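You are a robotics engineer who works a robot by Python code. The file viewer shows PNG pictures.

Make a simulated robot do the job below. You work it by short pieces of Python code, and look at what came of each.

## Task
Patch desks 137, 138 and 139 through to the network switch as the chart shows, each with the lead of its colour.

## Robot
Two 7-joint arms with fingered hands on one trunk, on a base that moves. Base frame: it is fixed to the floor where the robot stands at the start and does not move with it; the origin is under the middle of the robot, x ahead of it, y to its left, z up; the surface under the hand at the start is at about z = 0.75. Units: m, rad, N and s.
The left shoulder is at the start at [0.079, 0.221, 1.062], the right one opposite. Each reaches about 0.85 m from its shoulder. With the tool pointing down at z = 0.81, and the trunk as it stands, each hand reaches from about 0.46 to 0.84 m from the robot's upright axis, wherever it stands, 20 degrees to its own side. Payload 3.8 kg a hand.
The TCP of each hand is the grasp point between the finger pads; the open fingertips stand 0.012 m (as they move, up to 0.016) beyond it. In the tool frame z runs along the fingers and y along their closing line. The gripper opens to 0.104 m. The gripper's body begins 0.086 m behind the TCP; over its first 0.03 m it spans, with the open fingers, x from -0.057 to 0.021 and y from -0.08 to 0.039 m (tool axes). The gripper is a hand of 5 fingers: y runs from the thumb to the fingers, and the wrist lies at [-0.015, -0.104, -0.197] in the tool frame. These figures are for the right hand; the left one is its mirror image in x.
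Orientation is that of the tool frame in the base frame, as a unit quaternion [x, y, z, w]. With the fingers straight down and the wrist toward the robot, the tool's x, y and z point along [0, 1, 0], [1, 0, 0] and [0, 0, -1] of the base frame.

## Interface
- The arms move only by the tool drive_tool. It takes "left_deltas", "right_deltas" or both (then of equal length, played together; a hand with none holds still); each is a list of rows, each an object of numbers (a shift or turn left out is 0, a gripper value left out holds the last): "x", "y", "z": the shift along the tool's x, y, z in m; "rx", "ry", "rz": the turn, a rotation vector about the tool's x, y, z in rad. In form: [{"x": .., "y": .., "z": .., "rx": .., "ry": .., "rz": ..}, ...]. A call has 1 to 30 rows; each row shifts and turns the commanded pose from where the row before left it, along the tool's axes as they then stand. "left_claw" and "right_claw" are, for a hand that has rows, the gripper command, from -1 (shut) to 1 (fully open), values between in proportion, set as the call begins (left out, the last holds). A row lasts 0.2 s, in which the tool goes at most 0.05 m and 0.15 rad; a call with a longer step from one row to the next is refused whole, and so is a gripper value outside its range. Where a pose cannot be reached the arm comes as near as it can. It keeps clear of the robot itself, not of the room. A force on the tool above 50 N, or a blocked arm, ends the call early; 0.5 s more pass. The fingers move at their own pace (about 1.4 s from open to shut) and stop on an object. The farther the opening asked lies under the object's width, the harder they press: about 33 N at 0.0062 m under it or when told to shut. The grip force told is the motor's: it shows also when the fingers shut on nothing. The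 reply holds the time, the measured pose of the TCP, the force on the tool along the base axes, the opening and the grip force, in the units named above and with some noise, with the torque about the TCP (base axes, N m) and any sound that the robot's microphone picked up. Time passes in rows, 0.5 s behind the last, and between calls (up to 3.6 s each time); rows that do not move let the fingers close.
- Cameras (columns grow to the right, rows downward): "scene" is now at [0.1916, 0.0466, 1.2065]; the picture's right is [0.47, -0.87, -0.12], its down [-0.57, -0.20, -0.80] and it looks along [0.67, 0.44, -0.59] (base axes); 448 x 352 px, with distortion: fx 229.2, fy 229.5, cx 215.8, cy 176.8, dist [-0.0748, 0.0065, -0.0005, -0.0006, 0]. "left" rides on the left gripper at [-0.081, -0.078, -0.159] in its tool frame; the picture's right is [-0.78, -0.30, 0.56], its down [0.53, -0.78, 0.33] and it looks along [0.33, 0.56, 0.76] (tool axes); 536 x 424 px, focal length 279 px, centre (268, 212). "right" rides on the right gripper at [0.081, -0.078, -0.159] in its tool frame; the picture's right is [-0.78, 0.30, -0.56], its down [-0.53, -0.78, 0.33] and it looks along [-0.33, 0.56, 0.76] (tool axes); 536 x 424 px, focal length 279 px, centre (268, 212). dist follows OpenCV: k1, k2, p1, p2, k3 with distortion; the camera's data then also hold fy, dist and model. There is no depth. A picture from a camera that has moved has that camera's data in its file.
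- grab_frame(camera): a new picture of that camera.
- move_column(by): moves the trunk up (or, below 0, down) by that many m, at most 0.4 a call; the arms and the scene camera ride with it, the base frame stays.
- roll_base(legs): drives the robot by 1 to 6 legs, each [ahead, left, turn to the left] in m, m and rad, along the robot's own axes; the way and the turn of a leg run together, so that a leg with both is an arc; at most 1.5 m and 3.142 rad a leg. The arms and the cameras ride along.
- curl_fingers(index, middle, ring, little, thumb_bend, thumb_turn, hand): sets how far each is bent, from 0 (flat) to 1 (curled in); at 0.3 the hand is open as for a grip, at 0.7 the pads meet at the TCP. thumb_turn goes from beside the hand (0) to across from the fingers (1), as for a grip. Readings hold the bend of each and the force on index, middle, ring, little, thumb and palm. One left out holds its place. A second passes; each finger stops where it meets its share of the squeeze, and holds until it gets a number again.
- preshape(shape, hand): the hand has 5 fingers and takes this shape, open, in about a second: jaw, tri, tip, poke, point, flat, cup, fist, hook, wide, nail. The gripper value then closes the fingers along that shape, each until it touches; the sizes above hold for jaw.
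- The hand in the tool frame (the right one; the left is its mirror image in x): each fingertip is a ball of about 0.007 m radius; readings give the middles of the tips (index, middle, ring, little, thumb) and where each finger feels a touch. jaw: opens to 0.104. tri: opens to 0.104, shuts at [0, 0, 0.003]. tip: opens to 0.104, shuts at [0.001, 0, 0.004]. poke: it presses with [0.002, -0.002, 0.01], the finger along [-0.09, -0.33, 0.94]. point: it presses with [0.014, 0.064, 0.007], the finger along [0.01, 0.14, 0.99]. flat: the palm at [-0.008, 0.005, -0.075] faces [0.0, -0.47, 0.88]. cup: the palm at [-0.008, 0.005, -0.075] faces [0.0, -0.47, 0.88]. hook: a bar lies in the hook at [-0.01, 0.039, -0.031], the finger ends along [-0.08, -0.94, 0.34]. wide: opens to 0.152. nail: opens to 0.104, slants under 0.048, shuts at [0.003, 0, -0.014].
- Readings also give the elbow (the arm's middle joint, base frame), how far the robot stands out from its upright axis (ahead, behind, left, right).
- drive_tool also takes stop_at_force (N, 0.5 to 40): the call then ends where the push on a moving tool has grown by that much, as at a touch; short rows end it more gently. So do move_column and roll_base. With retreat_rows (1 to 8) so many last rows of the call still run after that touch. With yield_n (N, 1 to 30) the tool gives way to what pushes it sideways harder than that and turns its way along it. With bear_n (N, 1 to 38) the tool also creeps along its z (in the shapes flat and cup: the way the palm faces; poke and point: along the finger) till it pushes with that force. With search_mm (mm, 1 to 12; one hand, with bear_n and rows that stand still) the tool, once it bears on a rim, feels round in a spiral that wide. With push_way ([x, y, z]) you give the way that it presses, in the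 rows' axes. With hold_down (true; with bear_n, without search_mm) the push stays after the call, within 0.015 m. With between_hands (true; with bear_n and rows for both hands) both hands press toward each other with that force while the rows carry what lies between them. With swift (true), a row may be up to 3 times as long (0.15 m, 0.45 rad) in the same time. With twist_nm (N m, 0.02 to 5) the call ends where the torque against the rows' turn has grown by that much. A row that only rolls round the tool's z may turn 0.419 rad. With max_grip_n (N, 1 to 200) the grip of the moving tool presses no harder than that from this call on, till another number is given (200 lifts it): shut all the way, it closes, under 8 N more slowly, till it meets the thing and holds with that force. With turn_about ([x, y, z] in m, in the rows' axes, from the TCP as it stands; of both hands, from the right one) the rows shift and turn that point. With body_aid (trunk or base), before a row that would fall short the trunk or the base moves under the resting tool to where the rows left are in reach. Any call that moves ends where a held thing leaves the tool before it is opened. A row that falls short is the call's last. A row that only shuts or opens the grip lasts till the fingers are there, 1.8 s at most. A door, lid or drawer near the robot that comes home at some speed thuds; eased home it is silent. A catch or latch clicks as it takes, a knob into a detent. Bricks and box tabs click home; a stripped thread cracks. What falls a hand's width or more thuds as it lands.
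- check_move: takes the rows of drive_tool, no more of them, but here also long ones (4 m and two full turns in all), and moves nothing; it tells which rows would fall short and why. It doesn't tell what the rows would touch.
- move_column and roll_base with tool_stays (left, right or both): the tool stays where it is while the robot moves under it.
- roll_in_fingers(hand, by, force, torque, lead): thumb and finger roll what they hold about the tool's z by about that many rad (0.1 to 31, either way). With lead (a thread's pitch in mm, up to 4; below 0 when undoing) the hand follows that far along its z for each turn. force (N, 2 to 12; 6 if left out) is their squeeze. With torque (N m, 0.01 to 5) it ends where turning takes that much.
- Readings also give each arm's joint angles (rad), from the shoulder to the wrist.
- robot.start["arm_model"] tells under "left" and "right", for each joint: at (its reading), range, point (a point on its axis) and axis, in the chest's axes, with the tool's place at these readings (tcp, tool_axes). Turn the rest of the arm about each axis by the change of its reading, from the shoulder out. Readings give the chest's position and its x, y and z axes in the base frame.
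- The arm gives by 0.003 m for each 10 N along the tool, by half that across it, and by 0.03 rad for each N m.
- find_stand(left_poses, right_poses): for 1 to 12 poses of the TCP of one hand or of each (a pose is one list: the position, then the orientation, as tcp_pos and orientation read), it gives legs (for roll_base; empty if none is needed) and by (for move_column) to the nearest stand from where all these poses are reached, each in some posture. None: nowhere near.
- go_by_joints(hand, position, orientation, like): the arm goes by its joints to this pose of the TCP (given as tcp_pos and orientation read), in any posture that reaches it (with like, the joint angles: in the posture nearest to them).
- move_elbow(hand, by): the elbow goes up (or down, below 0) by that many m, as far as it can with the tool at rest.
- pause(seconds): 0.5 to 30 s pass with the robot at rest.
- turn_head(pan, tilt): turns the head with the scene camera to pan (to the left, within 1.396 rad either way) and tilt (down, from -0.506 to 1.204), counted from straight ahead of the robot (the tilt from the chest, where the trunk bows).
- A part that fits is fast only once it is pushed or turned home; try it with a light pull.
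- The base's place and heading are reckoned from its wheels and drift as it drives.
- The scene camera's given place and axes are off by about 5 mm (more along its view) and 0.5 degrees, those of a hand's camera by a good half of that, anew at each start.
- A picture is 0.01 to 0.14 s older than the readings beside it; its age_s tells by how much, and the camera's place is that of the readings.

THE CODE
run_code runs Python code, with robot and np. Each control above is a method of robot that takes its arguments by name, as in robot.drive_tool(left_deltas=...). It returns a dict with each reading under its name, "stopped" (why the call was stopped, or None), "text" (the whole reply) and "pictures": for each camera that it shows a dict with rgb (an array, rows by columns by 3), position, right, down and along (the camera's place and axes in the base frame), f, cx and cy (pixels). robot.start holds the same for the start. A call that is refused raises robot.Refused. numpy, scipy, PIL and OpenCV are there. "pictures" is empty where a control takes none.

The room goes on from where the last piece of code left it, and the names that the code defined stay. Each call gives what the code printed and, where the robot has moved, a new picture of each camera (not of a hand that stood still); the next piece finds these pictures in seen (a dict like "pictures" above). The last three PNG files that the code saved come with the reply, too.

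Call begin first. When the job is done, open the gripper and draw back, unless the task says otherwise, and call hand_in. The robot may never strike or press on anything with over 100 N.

Request:
begin()

```text
The code runs in /workdir/runs/start0.
time: 0.0
left_tcp_pos: [0.4629, 0.298, 1.1894]
left_orientation: [0.707, 0.708, 0.001, -0.001]
left_wrist_force: [-0.6, -0.9, 0.2]
left_moment: [0.02, 0.0, 0.0]
left_width: 0.1037
left_gripper_force: 0.0
left_shape: jaw
left_bend: [0.3, 0.3, 0.3, 0.3, 0.3, 0.97]
left_finger forces: [0.1, 0.0, 0.0, 0.1, 0.0, 0.0]
left_fingertips: [[-0.0068, 0.0579, 0.003], [0.0108, 0.0597, 0.004], [0.0284, 0.0598, 0.0007], [0.0435, 0.0569, -0.019], [0.0001, -0.0591, 0.0018]]
left_joint angles: [2.07, 1.047, -0.813, 1.775, 1.452, -2.011, 0.627]
left_elbow: [0.2312, 0.4612, 1.1234]
right_tcp_pos: [0.4914, -0.0806, 1.199]
right_orientation: [0.707, 0.708, 0.001, 0.0]
right_wrist_force: [0.5, 0.2, -0.2]
right_moment: [-0.01, 0.0, -0.01]
right_width: 0.1035
right_gripper_force: 0.3
right_shape: jaw
right_bend: [0.3, 0.3, 0.3, 0.3, 0.3, 0.97]
right_finger forces: [0.1, 0.0, 0.0, 0.0, 0.0, 0.0]
right_fingertips: [[0.0054, 0.0588, 0.0033], [-0.0115, 0.0589, 0.0041], [-0.028, 0.0594, -0.0004], [-0.0424, 0.0575, -0.0181], [-0.0009, -0.0591, 0.0021]]
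right_joint angles: [2.215, 0.49, -1.018, 1.625, -1.785, 2.007, -2.117]
right_elbow: [0.3222, -0.3381, 1.1825]
trunk travel left (down, up): [-0.15, 0.306]
robot x, y, heading: [0.0011, -0.0011, 0.002]
stands out: [0.567, 0.316, 0.54, 0.414]
chest position: [0.0412, -0.0008, 1.0713]
chest axes: [[0.97, 0.0, -0.243], [0.0, 1.0, -0.0001], [0.243, 0.0001, 0.97]]
head pan, tilt: [0.508, 0.421]
at 0 s; pictures: scene, right, left
```

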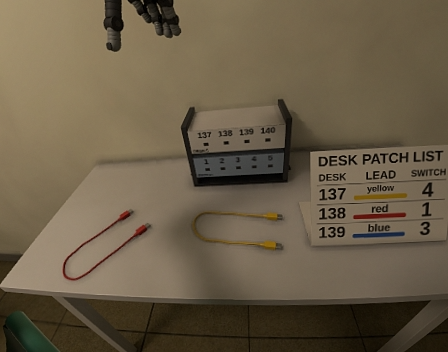

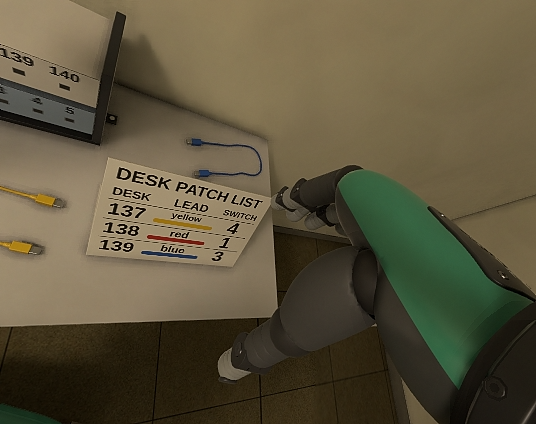

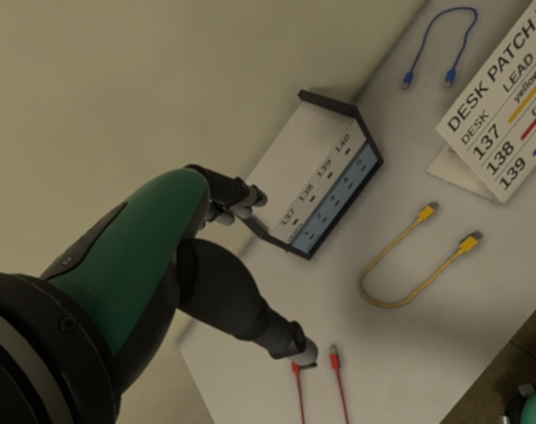

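```python
import numpy as np, cv2, json
from PIL import Image
from scipy.spatial.transform import Rotation as R
np.set_printoptions(precision=4, suppress=True, linewidth=150)
st=robot.start
print(st.keys())
for k,v in st['pictures'].items():
    print(k,{a:b for a,b in v.items() if a!='rgb'})
print(st['arm_model'])
def save(pic,name,s=3,box=None):
    im=Image.fromarray(np.asarray(pic['rgb']).astype(np.uint8))
    if box: im=im.crop(box)
    im=im.resize((int(im.width*s),int(im.height*s)),Image.BICUBIC)
    im.save(name)
for k in st['pictures']: save(st['pictures'][k],k+'.png',2.5)
```

```text
dict_keys(['stopped', 'text', 'time', 'left_tcp_pos', 'left_orientation', 'left_wrist_force', 'left_moment', 'left_width', 'left_gripper_force', 'left_shape', 'left_bend', 'left_finger forces', 'left_fingertips', 'left_joint angles', 'left_elbow', 'right_tcp_pos', 'right_orientation', 'right_wrist_force', 'right_moment', 'right_width', 'right_gripper_force', 'right_shape', 'right_bend', 'right_finger forces', 'right_fingertips', 'right_joint angles', 'right_elbow', 'trunk travel left (down, up)', 'robot x, y, heading', 'stands out', 'chest position', 'chest axes', 'head pan, tilt', 'pictures', 'arm_model'])
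scene {'position': array([0.1916, 0.0466, 1.2065]), 'right': array([ 0.472 , -0.8736, -0.1182]), 'down': array([-0.5679, -0.1988, -0.7987]), 'along': array([ 0.6743,  0.4441, -0.59  ]), 'f': 229.2, 'cx': 215.8, 'cy': 176.8, 'fy': 229.5, 'dist': array([-0.0748,  0.0065, -0.0005, -0.0006,  0.    ]), 'model': 'radial', 'age_s': 0.019}
right {'position': array([0.412 , 0.0007, 1.3571]), 'right': array([ 0.2963, -0.7756,  0.5574]), 'down': array([-0.7765, -0.5354, -0.3321]), 'along': array([ 0.556 , -0.3345, -0.7609]), 'f': 279.3, 'cx': 268.0, 'cy': 212.0, 'age_s': 0.029}
left {'position': array([0.3851, 0.2156, 1.3485]), 'right': array([-0.2972, -0.7759, -0.5566]), 'down': array([-0.777 ,  0.5353, -0.3313]), 'along': array([ 0.5549,  0.3339, -0.7619]), 'f': 279.3, 'cx': 268.0, 'cy': 212.0, 'age_s': 0.023}
{'left': {'at': [2.06961, 1.0479, -0.81297, 1.77465, 1.45229, -2.0101, 0.62657], 'range': [[-1.15192, 2.96706], [-0.40143, 2.56563], [-2.56563, 2.56563], [0.03491, 2.51327], [-2.86234, 2.86234], [-2.00713, 2.00713], [-3.00197, 3.00197]], 'point': [[0.0396, 0.152, 0.0002], [0.0396, 0.221, 0.0002], [0.078, 0.2969, 0.0212], [0.1743, 0.4633, 0.0968], [0.2019, 0.4305, 0.197], [0.231, 0.3122, 0.3838], [0.2738, 0.3122, 0.3493]], 'axis': [[0.0, -1.0, -0.0001], [-0.4787, -0.0001, 0.878], [-0.4384, -0.8664, -0.2391], [0.8705, -0.3432, -0.3527], [-0.1301, 0.5307, -0.8375], [-0.3684, -0.8101, -0.4561], [-0.7778, -0.0001, 0.6285]], 'slides': [False, False, False, False, False, False, False], 'tcp': [0.3802, 0.2972, 0.2179], 'tool_axes': [[-0.0002, 1.0, 0.0], [0.97, 0.0002, 0.2429], [0.2429, 0.0, -0.97]]}, 'right': {'at': [2.21412, 0.49114, -1.0177, 1.62473, -1.78617, 2.00643, -2.11708], 'range': [[-1.15192, 2.96706], [-0.40143, 2.56563], [-2.56563, 2.56563], [0.03491, 2.51327], [-2.86234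, 2.86234], [-2.00713, 2.00713], [-3.00197, 3.00197]], 'point': [[0.0396, -0.1521, 0.0002], [0.0396, -0.2212, 0.0002], [0.1014, -0.2625, 0.0465], [0.2458, -0.3367, 0.1743], [0.2632, -0.2681, 0.2572], [0.256, -0.0954, 0.3981], [0.2988, -0.0954, 0.3635]], 'axis': [[0.0, -1.0, -0.0001], [0.6001, 0.0001, -0.7999], [0.7054, -0.4716, 0.5292], [-0.7088, -0.4633, 0.5319], [-0.0323, 0.7746, 0.6316], [-0.537, 0.5196, -0.6646], [0.7779, 0.0002, -0.6284]], 'slides': [False, False, False, False, False, False, False], 'tcp': [0.4053, -0.0803, 0.2322], 'tool_axes': [[-0.0002, 1.0, 0.0001], [0.97, 0.0001, 0.2431], [0.2431, 0.0001, -0.97]]}}
at 0 s; pictures: scene.png, right.png, left.png
```

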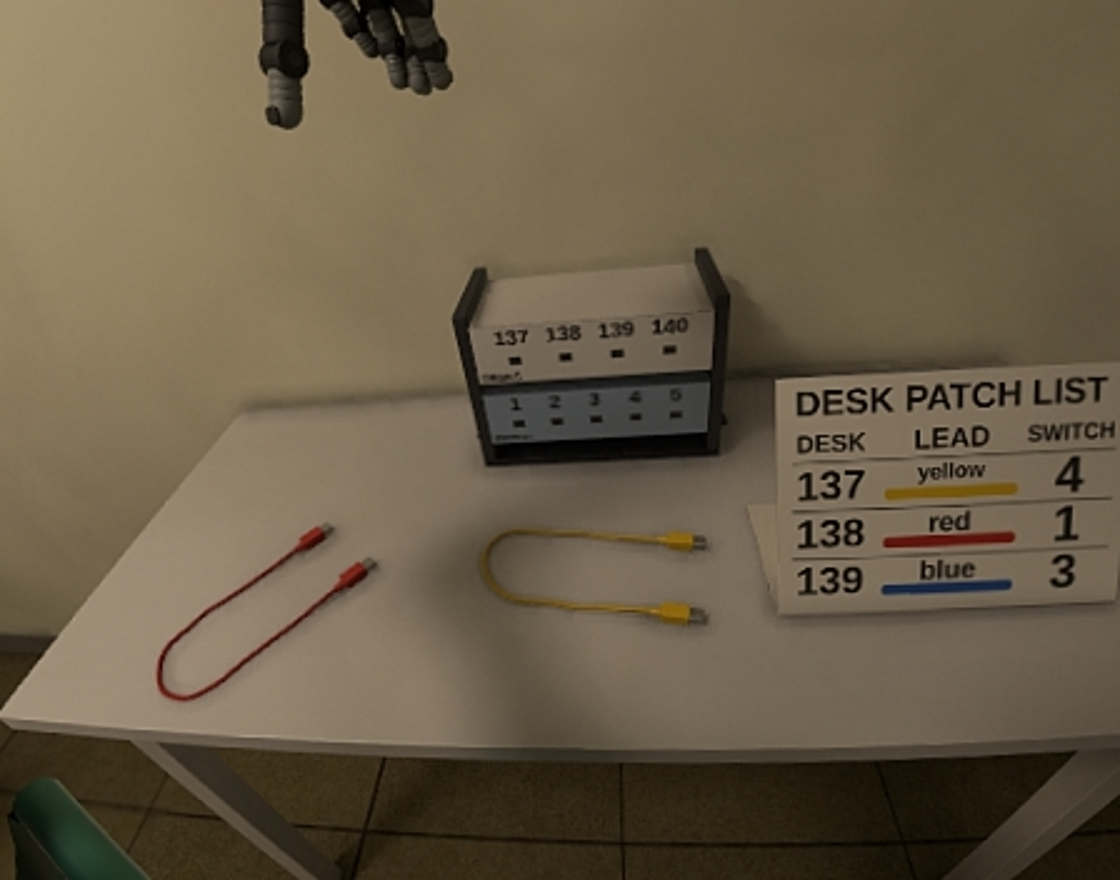

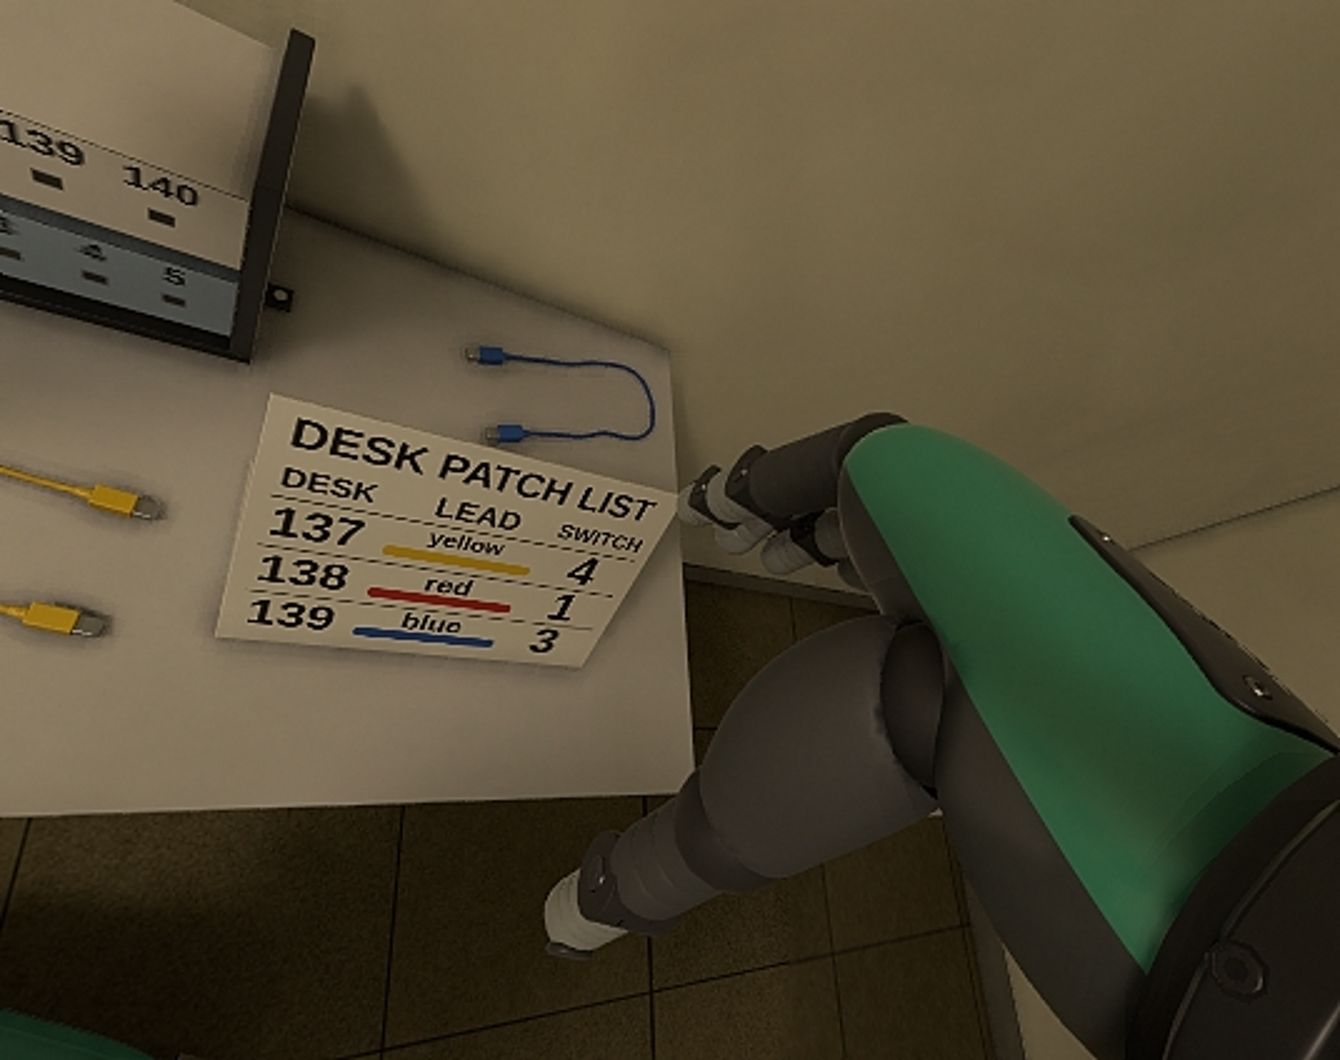

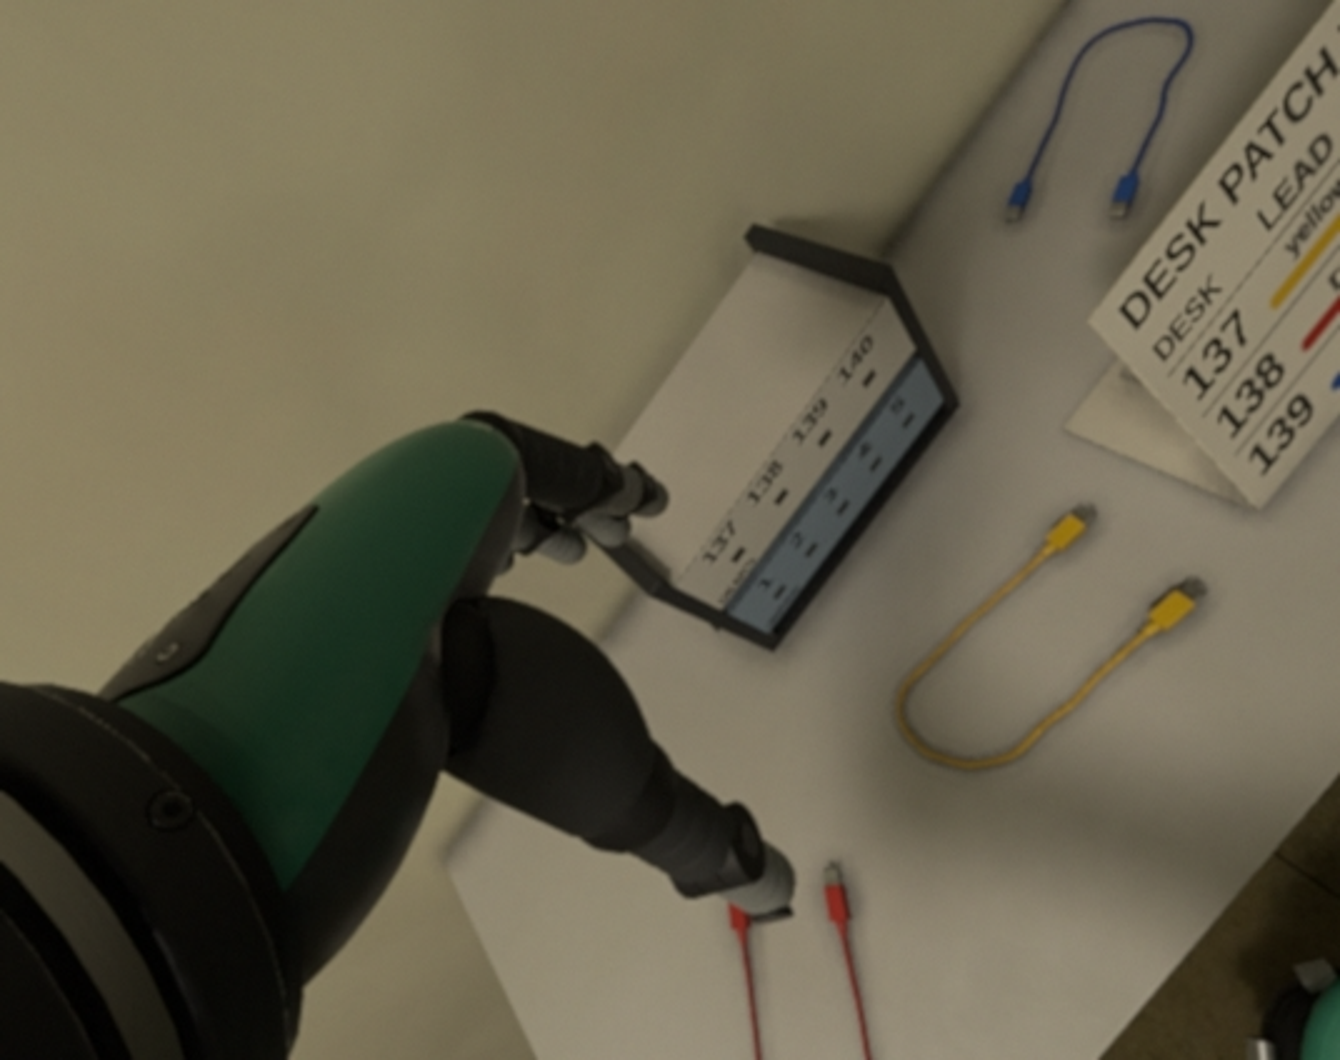

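```python
def ray(pic,u,v):
    if 'dist' in pic and pic.get('dist') is not None:
        K=np.array([[pic['f'],0,pic['cx']],[0,pic.get('fy',pic['f']),pic['cy']],[0,0,1]])
        x,y=cv2.undistortPointsIter(np.array([[[u,v]]],float),K,np.array(pic['dist']),None,None,(cv2.TERM_CRITERIA_COUNT,30,0))[0,0]
    else:
        x=(u-pic['cx'])/pic['f'];y=(v-pic['cy'])/pic['f']
    d=np.array(pic['along'])+x*np.array(pic['right'])+y*np.array(pic['down'])
    return np.array(pic['position']),d/np.linalg.norm(d)
def proj(pic,P):
    d=np.array(P)-np.array(pic['position'])
    x=d@pic['right']/(d@pic['along']);y=d@pic['down']/(d@pic['along'])
    if 'dist' in pic and pic.get('dist') is not None:
        k1,k2,p1,p2,k3=pic['dist'];r2=x*x+y*y;s=1+k1*r2+k2*r2*r2+k3*r2**3
        x,y=x*s+2*p1*x*y+p2*(r2+2*x*x),y*s+p1*(r2+2*y*y)+2*p2*x*y
    return np.array([pic['cx']+pic['f']*x,pic['cy']+pic.get('fy',pic['f'])*y])
def onz(pic,u,v,z):
    o,d=ray(pic,u,v);return o+d*(z-o[2])/d[2]
def tri(obs):
    A=np.zeros((3,3));b=np.zeros(3);rs=[]
    for pic,u,v in obs:
        o,d=ray(pic,u,v);M=np.eye(3)-np.outer(d,d);A+=M;b+=M@o;rs.append((o,M))
    P=np.linalg.solve(A,b)
    return P,np.array([np.linalg.norm(M@(P-o)) for o,M in rs])
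S0,R0,L0=[st['pictures'][k] for k in('scene','right','left')]
def o(p,u,v,s=2.5): return (p,u/s-0.5,v/s-0.5)
print('140',tri([o(S0,669,350),o(R0,161,217),o(L0,868,378)]))
print('139',tri([o(S0,617,353),o(R0,47,180),o(L0,824,438)]))
print('138',tri([o(S0,565,357),o(L0,781,497)]))
print('137',tri([o(S0,515,361),o(L0,738,555)]))
print('5',tri([o(S0,675,414),o(R0,173,300),o(L0,908,421)]))
print('4',tri([o(S0,635,417),o(R0,95,277),o(L0,875,464)]))
print('3',tri([o(S0,596,419),o(R0,8,254),o(L0,842,507)]))
print('2',tri([o(S0,557,421),o(L0,811,549)]))
print('1',tri([o(S0,519,424),o(L0,779,592)]))
print('yel far',tri([o(S0,680,541),o(R0,113,499),o(L0,1065,532)]))
print('yel near',tri([o(S0,675,613),o(R0,52,617),o(L0,1172,609)]))
print('red r',tri([o(S0,353,575),o(L0,837,902)]))
print('red l',onz(*o(S0,313,538),.76))
print('blue far',tri([o(R0,490,355),o(L0,1020,195)]))
print('blue near',tri([o(R0,510,433),o(L0,1126,188)]))
print('chart TL',tri([o(S0,776,380),o(R0,272,394),o(L0,1090,322)]))
print('chart BL',tri([o(S0,779,614),o(R0,216,636),o(L0,1258,507)]))
print('chart BR',onz(*o(R0,582,667),.75))
print('chart foot',onz(*o(L0,1065,430),.75))
print('rack BR',tri([o(S0,720,453),o(R0,250,361),o(L0,958,405)]))
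print('rack BL',tri([o(S0,486,465),o(L0,775,650)]))
print('rack top back R',tri([o(S0,707,249),o(R0,314,38),o(L0,754,224)]))
for n,x in [('FL',o(S0,0,716)),('BL',o(S0,243,410)),('FR',o(R0,695,793)),('BR',o(R0,669,350)),('front',o(S0,1100,738))]:
    print(n,onz(*x,.75))
```

```text
140 (array([0.7153, 0.2125, 0.9124]), array([0.0032, 0.0049, 0.002 ]))
139 (array([0.6916, 0.2616, 0.9138]), array([0.0033, 0.0052, 0.0021]))
138 (array([0.6673, 0.3123, 0.9173]), array([0.0008, 0.0008]))
137 (array([0.6458, 0.3617, 0.9165]), array([0.0011, 0.0011]))
5 (array([0.7166, 0.2051, 0.8314]), array([0.0034, 0.0056, 0.0027]))
4 (array([0.6995, 0.2462, 0.83  ]), array([0.0033, 0.0053, 0.0021]))
3 (array([0.6806, 0.2866, 0.8305]), array([0.0034, 0.0061, 0.0028]))
2 (array([0.6617, 0.3284, 0.8346]), array([0.001, 0.001]))
1 (array([0.6442, 0.3697, 0.8327]), array([0.0009, 0.0009]))
yel far (array([0.5911, 0.1582, 0.7681]), array([0.0023, 0.0051, 0.0029]))
yel near (array([0.5058, 0.1352, 0.7677]), array([0.0023, 0.0052, 0.0033]))
red r (array([0.4221, 0.4522, 0.7696]), array([0.0026, 0.0026]))
red l [0.4485 0.5503 0.76  ]
blue far (array([0.9171, 0.0025, 0.7455]), array([0.0021, 0.0021]))
blue near (array([ 0.8491, -0.0573,  0.7441]), array([0.0025, 0.0025]))
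chart TL (array([0.6343, 0.0934, 0.9425]), array([0.0035, 0.0052, 0.0031]))
chart BL (array([0.5415, 0.0512, 0.7634]), array([0.0026, 0.0065, 0.0042]))
chart BR [ 0.6606 -0.2291  0.75  ]
chart foot [0.6763 0.11   0.75  ]
rack BR (array([0.7452, 0.1597, 0.7654]), array([0.0038, 0.0056, 0.0049]))
rack BL (array([0.6253, 0.4149, 0.7733]), array([0.0022, 0.0022]))
rack top back R (array([0.8701, 0.2168, 0.9675]), array([0.0035, 0.0042, 0.0034]))
FL [0.1348 0.6882 0.75  ]
BL [0.6266 0.9201 0.75  ]
FR [ 0.6047 -0.3928  0.75  ]
BR [ 1.091  -0.1725  0.75  ]
front [ 0.5266 -0.1933  0.75  ]
at 0 s; pictures: none, as the robot has not moved
```

```python
r=robot.roll_base(legs=[[0,0,0.415]])
print(r['text'])
r=robot.turn_head(pan=0.0,tilt=0.55)
print(r['text'])
```

```text
time: 1.8
left_tcp_pos: [0.3044, 0.4587, 1.19]
left_orientation: [0.546, 0.838, 0.0, 0.0]
left_wrist_force: [0.0, -0.5, -0.1]
left_moment: [0.02, -0.02, 0.01]
left_width: 0.1037
left_gripper_force: 0.0
left_shape: jaw
left_bend: [0.3, 0.3, 0.3, 0.3, 0.3, 0.97]
left_finger forces: [0.0, 0.1, 0.0, 0.0, 0.0, 0.0]
left_fingertips: [[-0.0068, 0.0579, 0.003], [0.0108, 0.0597, 0.004], [0.0284, 0.0598, 0.0007], [0.0435, 0.0569, -0.019], [0.0001, -0.0591, 0.0018]]
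left_joint angles: [2.068, 1.049, -0.813, 1.777, 1.454, -2.009, 0.627]
left_elbow: [0.0276, 0.5153, 1.1221]
right_tcp_pos: [0.4809, 0.1247, 1.1975]
right_orientation: [0.545, 0.838, 0.0, 0.0]
right_wrist_force: [0.8, 1.3, -0.4]
right_moment: [-0.03, -0.01, -0.02]
right_width: 0.1035
right_gripper_force: 0.0
right_shape: jaw
right_bend: [0.3, 0.3, 0.3, 0.3, 0.3, 0.97]
right_finger forces: [0.1, 0.0, 0.0, 0.1, 0.1, 0.1]
right_fingertips: [[0.0054, 0.0588, 0.0033], [-0.0115, 0.0589, 0.0041], [-0.028, 0.0594, -0.0004], [-0.0424, 0.0575, -0.0181], [-0.0009, -0.0591, 0.0021]]
right_joint angles: [2.215, 0.49, -1.018, 1.623, -1.785, 2.007, -2.119]
right_elbow: [0.4284, -0.178, 1.1815]
trunk travel left (down, up): [-0.15, 0.306]
robot x, y, heading: [-0.0028, -0.0013, 0.415]
stands out: [0.567, 0.362, 0.54, 0.415]
chest position: [0.0366, 0.0157, 1.072]
chest axes: [[0.8875, 0.3915, -0.2431], [-0.4035, 0.915, 0.0004], [0.2226, 0.0978, 0.97]]
head pan, tilt: [0.508, 0.421]
time: 3.1
left_tcp_pos: [0.3045, 0.4589, 1.19]
left_orientation: [0.547, 0.837, 0.001, 0.0]
left_wrist_force: [0.3, -1.5, -1.2]
left_moment: [-0.01, 0.03, 0.02]
left_width: 0.1037
left_gripper_force: 0.0
left_shape: jaw
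left_bend: [0.3, 0.3, 0.3, 0.3, 0.3, 0.97]
left_finger forces: [0.0, 0.0, 0.0, 0.0, 0.1, 0.0]
left_fingertips: [[-0.0068, 0.0579, 0.003], [0.0108, 0.0597, 0.004], [0.0284, 0.0598, 0.0007], [0.0435, 0.0569, -0.019], [0.0001, -0.0591, 0.0018]]
left_joint angles: [2.068, 1.049, -0.813, 1.775, 1.454, -2.011, 0.627]
left_elbow: [0.0285, 0.5193, 1.1228]
right_tcp_pos: [0.4807, 0.1247, 1.1976]
right_orientation: [0.546, 0.838, 0.0, -0.001]
right_wrist_force: [-0.1, -0.2, 1.0]
right_moment: [0.03, 0.01, 0.02]
right_width: 0.1035
right_gripper_force: 0.0
right_shape: jaw
right_bend: [0.3, 0.3, 0.3, 0.3, 0.3, 0.97]
right_finger forces: [0.0, 0.0, 0.1, 0.1, 0.0, 0.1]
right_fingertips: [[0.0054, 0.0588, 0.0033], [-0.0115, 0.0589, 0.0041], [-0.028, 0.0594, -0.0004], [-0.0424, 0.0575, -0.0181], [-0.0009, -0.0591, 0.0021]]
right_joint angles: [2.215, 0.49, -1.018, 1.623, -1.785, 2.007, -2.119]
right_elbow: [0.4295, -0.1807, 1.177]
trunk travel left (down, up): [-0.15, 0.306]
robot x, y, heading: [-0.0028, -0.0013, 0.413]
stands out: [0.567, 0.362, 0.541, 0.414]
chest position: [0.0363, 0.0161, 1.072]
chest axes: [[0.888, 0.3905, -0.243], [-0.4025, 0.9154, -0.0001], [0.2224, 0.0979, 0.97]]
head pan, tilt: [0.002, 0.552]
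at 3 s; pictures: scene, right, left
```

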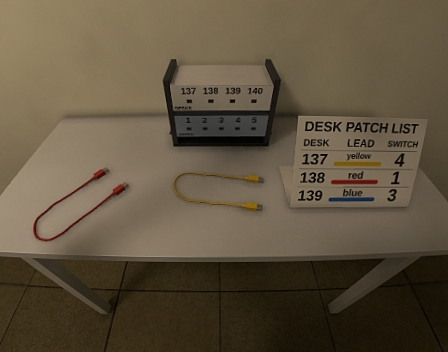

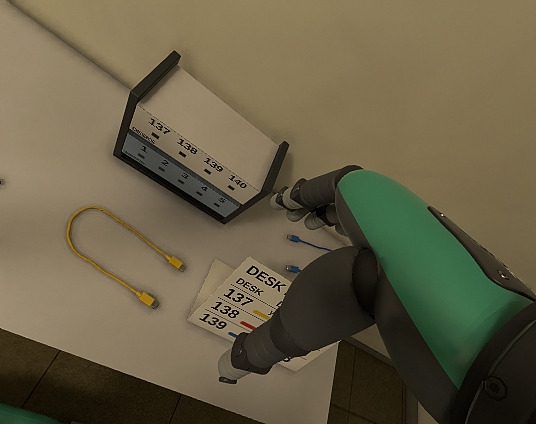

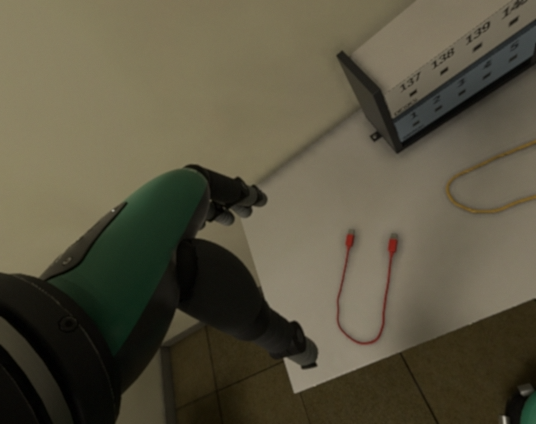

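```python
A0=0.415
RT=R.from_euler('z',A0).as_matrix()
def T2B(p): return RT@np.array(p,float)
def B2T(p): return RT.T@np.array(p,float)
cur=dict(r)
PICS=[]
def upd(r):
    global cur
    cur={**cur,**{k:v for k,v in r.items() if k!='pictures'}}
    return r
def pose(h):
    return B2T(cur[h+'_tcp_pos']), RT.T@R.from_quat(cur[h+'_orientation']).as_matrix()
def show(h=None):
    for hh in ([h] if h else ['left','right']):
        p,M=pose(hh)
        print(hh,'p',p,'x',M[:,0].round(3),'z',M[:,2].round(3),'F',B2T(cur[hh+'_wrist_force']).round(1),'w',cur[hh+'_width'],'g',cur[hh+'_gripper_force'],'ff',cur[hh+'_finger forces'])
        print('   q',cur[hh+'_joint angles'],'elbow',B2T(cur[hh+'_elbow']).round(3))
    print('   stopped:',cur['stopped'],'t',cur['time'])
def tpic(p):
    q=dict(p)
    for k in('position','right','down','along'): q[k]=B2T(p[k])
    return q
def grab(c):
    g=robot.grab_frame(camera=c)
    p=tpic(g['pictures'][c]); p['cam']=c
    if c!='scene': p['tcp']=pose(c)
    p['base']=cur['robot x, y, heading']
    PICS.append(p); p['id']=len(PICS)-1
    return p
g=robot.grab_frame(camera='right'); print(g.keys()); print(g['text'])
P0=grab('scene');P1=grab('right');P2=grab('left')
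upd(robot.turn_head(pan=0.0,tilt=1.2))
Pd=grab('scene'); save(Pd,'a.png',2)
print(Pd['position'],Pd['along'])
upd(robot.turn_head(pan=-1.0,tilt=0.7))
Pe=grab('scene'); save(Pe,'b.png',2)
upd(robot.turn_head(pan=1.0,tilt=0.7))
Pf=grab('scene'); save(Pf,'c.png',2)
upd(robot.turn_head(pan=0.0,tilt=0.55))
show()
```

```text
dict_keys(['stopped', 'text', 'taken', 'pictures'])
taken
[0.1509 0.0001 1.1521] [ 0.1264  0.0002 -0.992 ]
left p [0.4637 0.2972 1.19  ] x [-0.003  1.    -0.001] z [-0.002 -0.001 -1.   ] F [ 0.1  0.2 -0.6] w 0.1037 g 0.0 ff [0.0, 0.1, 0.0, 0.0, 0.0, 0.0]
   q [2.068, 1.049, -0.813, 1.775, 1.454, -2.011, 0.627] elbow [0.235 0.464 1.123]
right p [ 0.4902 -0.0797  1.1976] x [-0.001  1.     0.002] z [-0.001  0.002 -1.   ] F [ 0.7 -1.1  0.5] w 0.1035 g 0.0 ff [0.0, 0.0, 0.0, 0.0, 0.0, 0.0]
   q [2.215, 0.49, -1.018, 1.623, -1.785, 2.007, -2.119] elbow [ 0.32  -0.339  1.177]
   stopped: None t 10.2
at 10 s; pictures: scene, a.png, b.png, c.png
```

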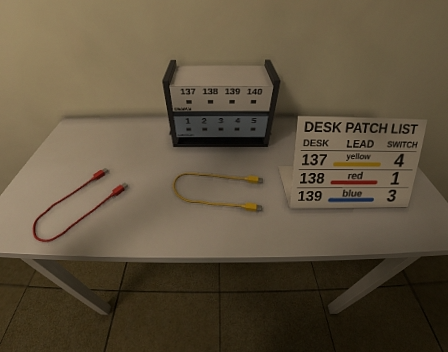

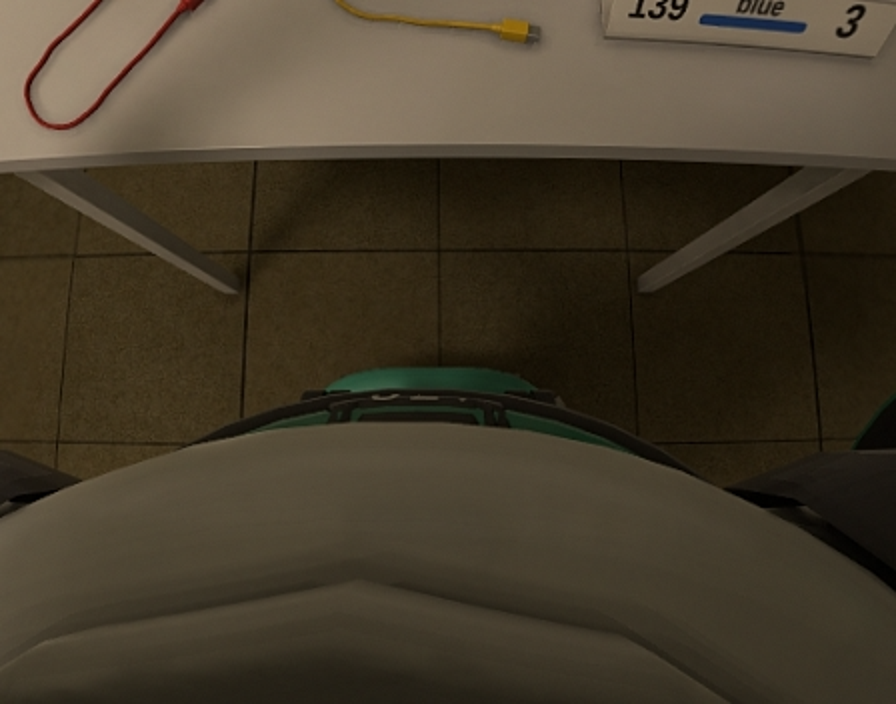

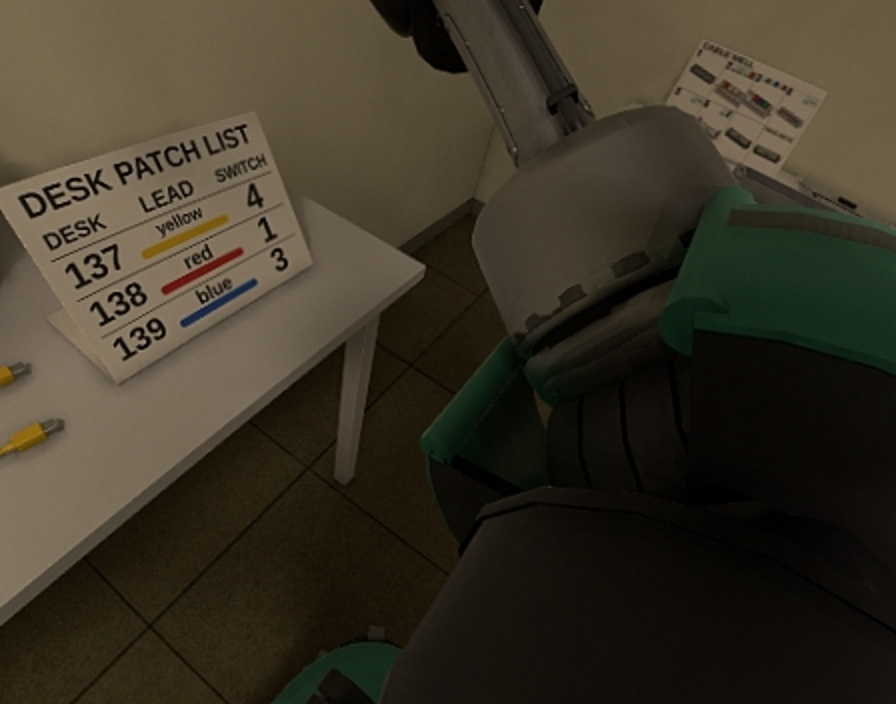

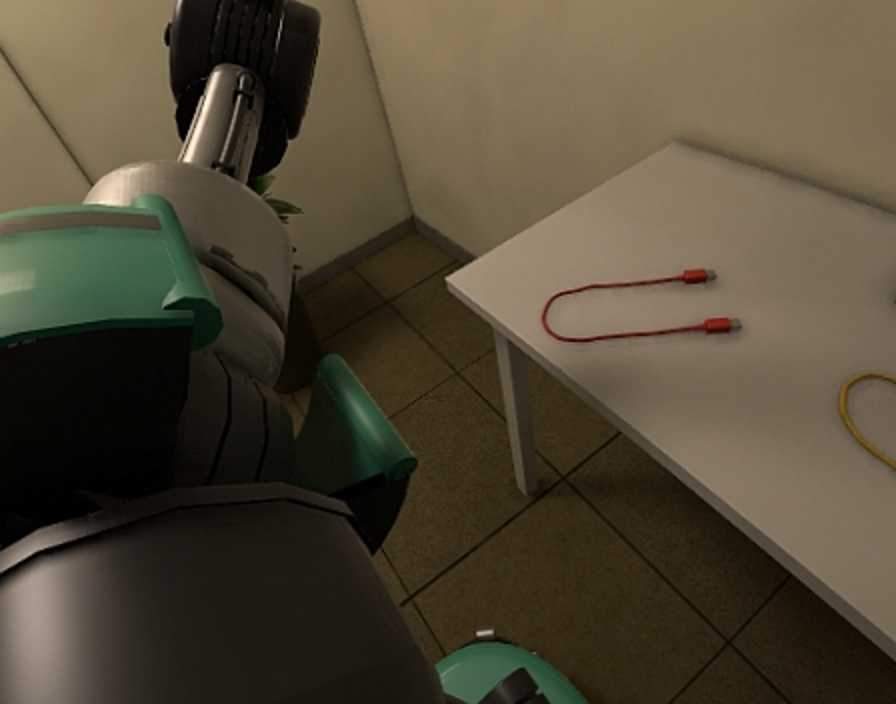

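```python
from scipy.optimize import least_squares
AM=st['arm_model']
def rotm(a,t):
    a=np.array(a)/np.linalg.norm(a);K=np.array([[0,-a[2],a[1]],[a[2],0,-a[0]],[-a[1],a[0],0]])
    return np.eye(3)+np.sin(t)*K+(1-np.cos(t))*K@K
def chest():
    return B2T(cur['chest position']), RT.T@np.array(cur['chest axes']).T
def fk(h,q,ch=None,allp=False):
    m=AM[h];Rm=np.eye(3);t=np.zeros(3);pts=[]
    for i in range(7):
        p=np.array(m['point'][i]);pts.append(Rm@p+t)
        Ri=rotm(m['axis'][i],q[i]-m['at'][i])
        t=Rm@(p-Ri@p)+t;Rm=Rm@Ri
    c,C=ch if ch is not None else chest()
    P=c+C@(Rm@np.array(m['tcp'])+t);M=C@Rm@np.array(m['tool_axes']).T
    if allp: return P,M,[c+C@x for x in pts]
    return P,M
for h in('left','right'):
    P,M,pts=fk(h,cur[h+'_joint angles'],allp=True);print(P,pose(h)[0],np.abs(M-pose(h)[1]).max());print(np.array(pts))
def ori(h,psi,th,roll=0):
    d=np.array([np.cos(psi),np.sin(psi),0]);up=np.array([0,0,1.])
    z=np.sin(th)*d-np.cos(th)*up;x=np.cos(th)*d+np.sin(th)*up
    if h=='left':x=-x
    M=np.c_[x,np.cross(z,x),z]
    return rotm(d,roll)@M
def ik(h,P,M,q0=None,ch=None,n=12,seed=0,marg=0.05):
    rg=np.array(AM[h]['range']);lo=rg[:,0]+marg;hi=rg[:,1]-marg;rs=np.random.RandomState(seed);out=[]
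    def f(q,qr):
        p,m=fk(h,q,ch)
        return np.r_[(p-P),0.2*R.from_matrix(m@M.T).as_rotvec(),0.0005*(q-qr)]
    for i in range(n):
        s=np.clip(q0,lo+1e-3,hi-1e-3) if (i==0 and q0 is not None) else lo+(hi-lo)*rs.rand(7)
        qr=np.array(q0) if (q0 is not None and n==1) else (lo+hi)/2
        x=least_squares(f,s,bounds=(lo,hi),args=(qr,),max_nfev=60)
        e=np.linalg.norm(x.fun[:6])
        if e<0.002 and not any(np.abs(x.x-y).max()<0.3 for y in out): out.append(x.x)
    return out
for h in('right','left'):
  for th in(0,.5,.8,1.1):
    for P in ([0.71,0,0.83],):
        s=ik(h,np.array(P),ori(h,0,th))
        print(h,th,P)
        for q in s: print('    ',q.round(2),fk(h,q,allp=True)[2][3].round(2),fk(h,q,allp=True)[2][5].round(2))
```

```text
[0.4614 0.2973 1.1901] [0.4637 0.2972 1.19  ] 0.0028203796343821332
[[0.0783 0.1521 1.0626]
 [0.0783 0.2211 1.0625]
 [0.1207 0.297  1.0735]
 [0.2325 0.4635 1.1232]
 [0.2837 0.4307 1.2136]
 [0.3576 0.3124 1.3876]
 [0.3906 0.3124 1.3436]]
[ 0.4891 -0.0803  1.1989] [ 0.4902 -0.0797  1.1976] 0.002783811833803292
[[ 0.0781 -0.152   1.0626]
 [ 0.078  -0.2211  1.0626]
 [ 0.1492 -0.2624  1.0926]
 [ 0.3203 -0.3365  1.1816]
 [ 0.3574 -0.2679  1.2578]
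 [ 0.3848 -0.0953  1.3963]
 [ 0.4179 -0.0953  1.3523]]
right 0 [0.71, 0, 0.83]
right 0.5 [0.71, 0, 0.83]
     [ 1.71 -0.35 -1.64  0.38 -2.36  1.61 -0.64] [ 0.34 -0.09  1.03] [0.6 0.1 1. ]
     [ 1.66 -0.35 -1.43  0.38  0.55 -1.64  2.47] [ 0.34 -0.09  1.02] [0.6 0.1 1. ]
right 0.8 [0.71, 0, 0.83]
     [ 1.82 -0.19 -2.01  0.85 -2.21  1.57 -0.14] [ 0.36 -0.14  1.05] [0.56 0.1  0.96]
     [ 1.23 -0.28 -0.82  0.85 -0.45 -1.69  2.5 ] [ 0.32 -0.12  0.93] [0.56 0.1  0.96]
right 1.1 [0.71, 0, 0.83]
     [ 1.75 -0.15 -2.04  0.97 -2.5   1.61  0.16] [ 0.36 -0.15  1.03] [0.53 0.1  0.91]
     [ 1.14 -0.19 -0.98  0.97 -0.57 -1.63  2.77] [ 0.31 -0.14  0.9 ] [0.53 0.1  0.91]
     [ 1.79 -0.17 -2.1   0.97  0.71 -1.59 -2.95] [ 0.36 -0.15  1.04] [0.53 0.1  0.91]
     [ 0.97 -0.35 -0.61  0.97 -1.   -1.48  2.62] [ 0.27 -0.1   0.88] [0.53 0.1  0.91]
left 0 [0.71, 0, 0.83]
left 0.5 [0.71, 0, 0.83]
     [ 1.71 -0.35 -1.68  0.38 -2.32  1.61 -0.63] [0.34 0.09 1.03] [ 0.6 -0.1  1. ]
     [ 1.64 -0.35 -1.36  0.39  0.48 -1.65  2.46] [0.34 0.09 1.02] [ 0.6 -0.1  1. ]
left 0.8 [0.71, 0, 0.83]
     [ 1.77 -0.16 -1.9   0.85 -2.33  1.61 -0.17] [0.36 0.15 1.04] [ 0.56 -0.1   0.96]
     [ 1.26 -0.26 -0.87  0.85 -0.39 -1.71  2.52] [0.32 0.12 0.93] [ 0.56 -0.1   0.96]
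left 1.1 [0.71, 0, 0.83]
     [ 1.75 -0.15 -2.04  0.97 -2.5   1.61  0.16] [0.36 0.15 1.03] [ 0.53 -0.1   0.91]
     [ 1.15 -0.18 -1.    0.97 -0.56 -1.64  2.78] [0.31 0.14 0.9 ] [ 0.53 -0.1   0.91]
     [ 1.78 -0.17 -2.1   0.97  0.71 -1.59 -2.95] [0.36 0.15 1.04] [ 0.53 -0.1   0.91]
     [ 0.97 -0.35 -0.61  0.97 -1.   -1.48  2.62] [0.27 0.1  0.88] [ 0.53 -0.1   0.91]
at 10 s; pictures: none, as the robot has not moved
```

```python
for sh in('tri','nail','tip'):
    r=upd(robot.preshape(shape=sh,hand='right'))
    print(sh,'open',r['right_width'],r['right_bend'],r['right_fingertips'])
    for c in(-0.3,-0.65,-1):
        r=upd(robot.drive_tool(right_deltas=[{}]*3,right_claw=c,max_grip_n=10))
        print('  ',c,r['right_width'],r['right_bend'],r['right_fingertips'])
        if c==-0.65:
            p=grab('right');save(p,sh+'.png',1.5)
print(r['text'])
```

```text
tri open 0.1021 [0.31, 0.3, 0.93, 0.93, 0.3, 0.97] [[0.0084, 0.0581, 0.0029], [-0.0085, 0.0596, 0.0037], [-0.0239, -0.0068, -0.0528], [-0.0368, -0.0098, -0.0574], [0.0001, -0.0604, 0.0013]]
   -0.3 0.0359 [0.56, 0.56, 0.95, 0.96, 0.56, 1.0] [[0.0093, 0.0246, 0.0045], [-0.0082, 0.0251, 0.0038], [-0.0251, -0.0068, -0.0555], [-0.0357, -0.0082, -0.0623], [0.0002, -0.0265, 0.003]]
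   -0.65 0.0172 [0.63, 0.63, 0.95, 0.96, 0.64, 1.0] [[0.0086, 0.0162, 0.0035], [-0.0086, 0.0156, 0.004], [-0.0247, -0.0068, -0.0556], [-0.0372, -0.0079, -0.061], [0.0004, -0.0169, 0.0024]]
   -1 0.0 [0.7, 0.71, 0.98, 0.99, 0.7, 1.0] [[0.008, 0.0031, 0.0037], [-0.0087, 0.0029, 0.0044], [-0.025, -0.0072, -0.0606], [-0.036, -0.0084, -0.066], [-0.0005, -0.0043, 0.0013]]
nail open 0.0972 [0.32, 0.91, 0.96, 0.98, 0.32, 0.97] [[0.0019, 0.0563, 0.0038], [-0.0097, -0.0057, -0.044], [-0.0253, -0.0066, -0.0574], [-0.0362, -0.008, -0.0645], [0.0012, -0.0544, 0.0029]]
   -0.3 0.036 [0.67, 0.93, 0.95, 0.96, 0.46, 1.0] [[0.0018, 0.025, -0.0138], [-0.0086, -0.0033, -0.0468], [-0.025, -0.007, -0.0557], [-0.0362, -0.008, -0.0614], [0.0007, -0.0256, -0.0149]]
   -0.65 0.0188 [0.72, 0.93, 0.95, 0.96, 0.5, 1.0] [[0.003, 0.0157, -0.0143], [-0.0086, -0.0033, -0.0468], [-0.025, -0.0073, -0.0545], [-0.0362, -0.008, -0.0614], [0.0015, -0.0163, -0.0146]]
   -1 0.0003 [0.77, 0.95, 0.97, 0.99, 0.5, 1.0] [[0.0044, 0.0029, -0.0146], [-0.0083, -0.0032, -0.0514], [-0.0243, -0.0071, -0.0594], [-0.0351, -0.0075, -0.0652], [0.0018, -0.0069, -0.0153]]
tip open 0.0962 [0.32, 0.93, 0.97, 0.97, 0.34, 0.97] [[0.0006, 0.0559, 0.0029], [-0.0076, -0.0043, -0.048], [-0.0246, -0.0079, -0.058], [-0.0355, -0.0072, -0.063], [0.0016, -0.0563, 0.0032]]
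   -0.3 0.0365 [0.55, 0.93, 0.95, 0.96, 0.56, 1.0] [[0.0003, 0.0249, 0.0037], [-0.0078, -0.0032, -0.0462], [-0.0252, -0.0065, -0.0562], [-0.0358, -0.008, -0.0626], [0.0014, -0.026, 0.0028]]
   -0.65 0.0177 [0.63, 0.93, 0.95, 0.96, 0.64, 1.0] [[0.0009, 0.0143, 0.0045], [-0.0094, -0.0042, -0.0467], [-0.0253, -0.007, -0.0553], [-0.0371, -0.0084, -0.0611], [-0.0005, -0.016, 0.0035]]
   -1 0.0003 [0.69, 0.96, 0.98, 0.99, 0.7, 1.0] [[0.0011, 0.005, 0.0041], [-0.0083, -0.003, -0.0512], [-0.0246, -0.0068, -0.0598], [-0.0357, -0.0077, -0.0658], [-0.0001, -0.0036, 0.0027]]
time: 28.2
left_tcp_pos: [0.3045, 0.4589, 1.19]
left_orientation: [0.545, 0.838, -0.001, 0.0]
left_wrist_force: [-0.2, -0.3, 1.4]
left_mean force: [0.11, 0.15, -0.06]
left_moment: [-0.01, 0.01, 0.0]
left_width: 0.1037
left_gripper_force: 0.1
left_shape: jaw
left_bend: [0.3, 0.3, 0.3, 0.3, 0.3, 0.97]
left_finger forces: [0.0, 0.1, 0.0, 0.0, 0.0, 0.0]
left_fingertips: [[-0.0068, 0.0579, 0.003], [0.0108, 0.0597, 0.004], [0.0284, 0.0598, 0.0007], [0.0435, 0.0569, -0.019], [0.0001, -0.0591, 0.0018]]
left_joint angles: [2.068, 1.049, -0.813, 1.775, 1.454, -2.011, 0.627]
left_elbow: [0.0285, 0.5193, 1.1228]
right_tcp_pos: [0.4807, 0.1247, 1.1976]
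right_orientation: [0.546, 0.838, 0.0, -0.001]
right_wrist_force: [0.2, -0.2, 0.4]
right_mean force: [-0.22, 0.18, 0.06]
right_moment: [-0.02, 0.0, 0.01]
right_width: 0.0003
right_gripper_force: 9.6
right_shape: tip
right_bend: [0.69, 0.96, 0.98, 0.99, 0.7, 1.0]
right_finger forces: [0.1, 0.0, 0.0, 0.1, 0.1, 0.0]
right_fingertips: [[0.0011, 0.005, 0.0041], [-0.0083, -0.003, -0.0512], [-0.0246, -0.0068, -0.0598], [-0.0357, -0.0077, -0.0658], [-0.0001, -0.0036, 0.0027]]
right_joint angles: [2.215, 0.49, -1.018, 1.623, -1.785, 2.007, -2.119]
right_elbow: [0.4295, -0.1807, 1.177]
right joints allow a turn about the tool's z of: [1.222, -0.873]
trunk travel left (down, up): [-0.15, 0.306]
robot x, y, heading: [-0.0028, -0.0013, 0.413]
stands out: [0.539, 0.362, 0.541, 0.414]
chest position: [0.0363, 0.0161, 1.072]
chest axes: [[0.888, 0.3905, -0.243], [-0.4026, 0.9154, -0.0001], [0.2224, 0.0979, 0.97]]
head pan, tilt: [0.0, 0.55]
at 28 s; pictures: scene, right, tri.png, nail.png, tip.png
```

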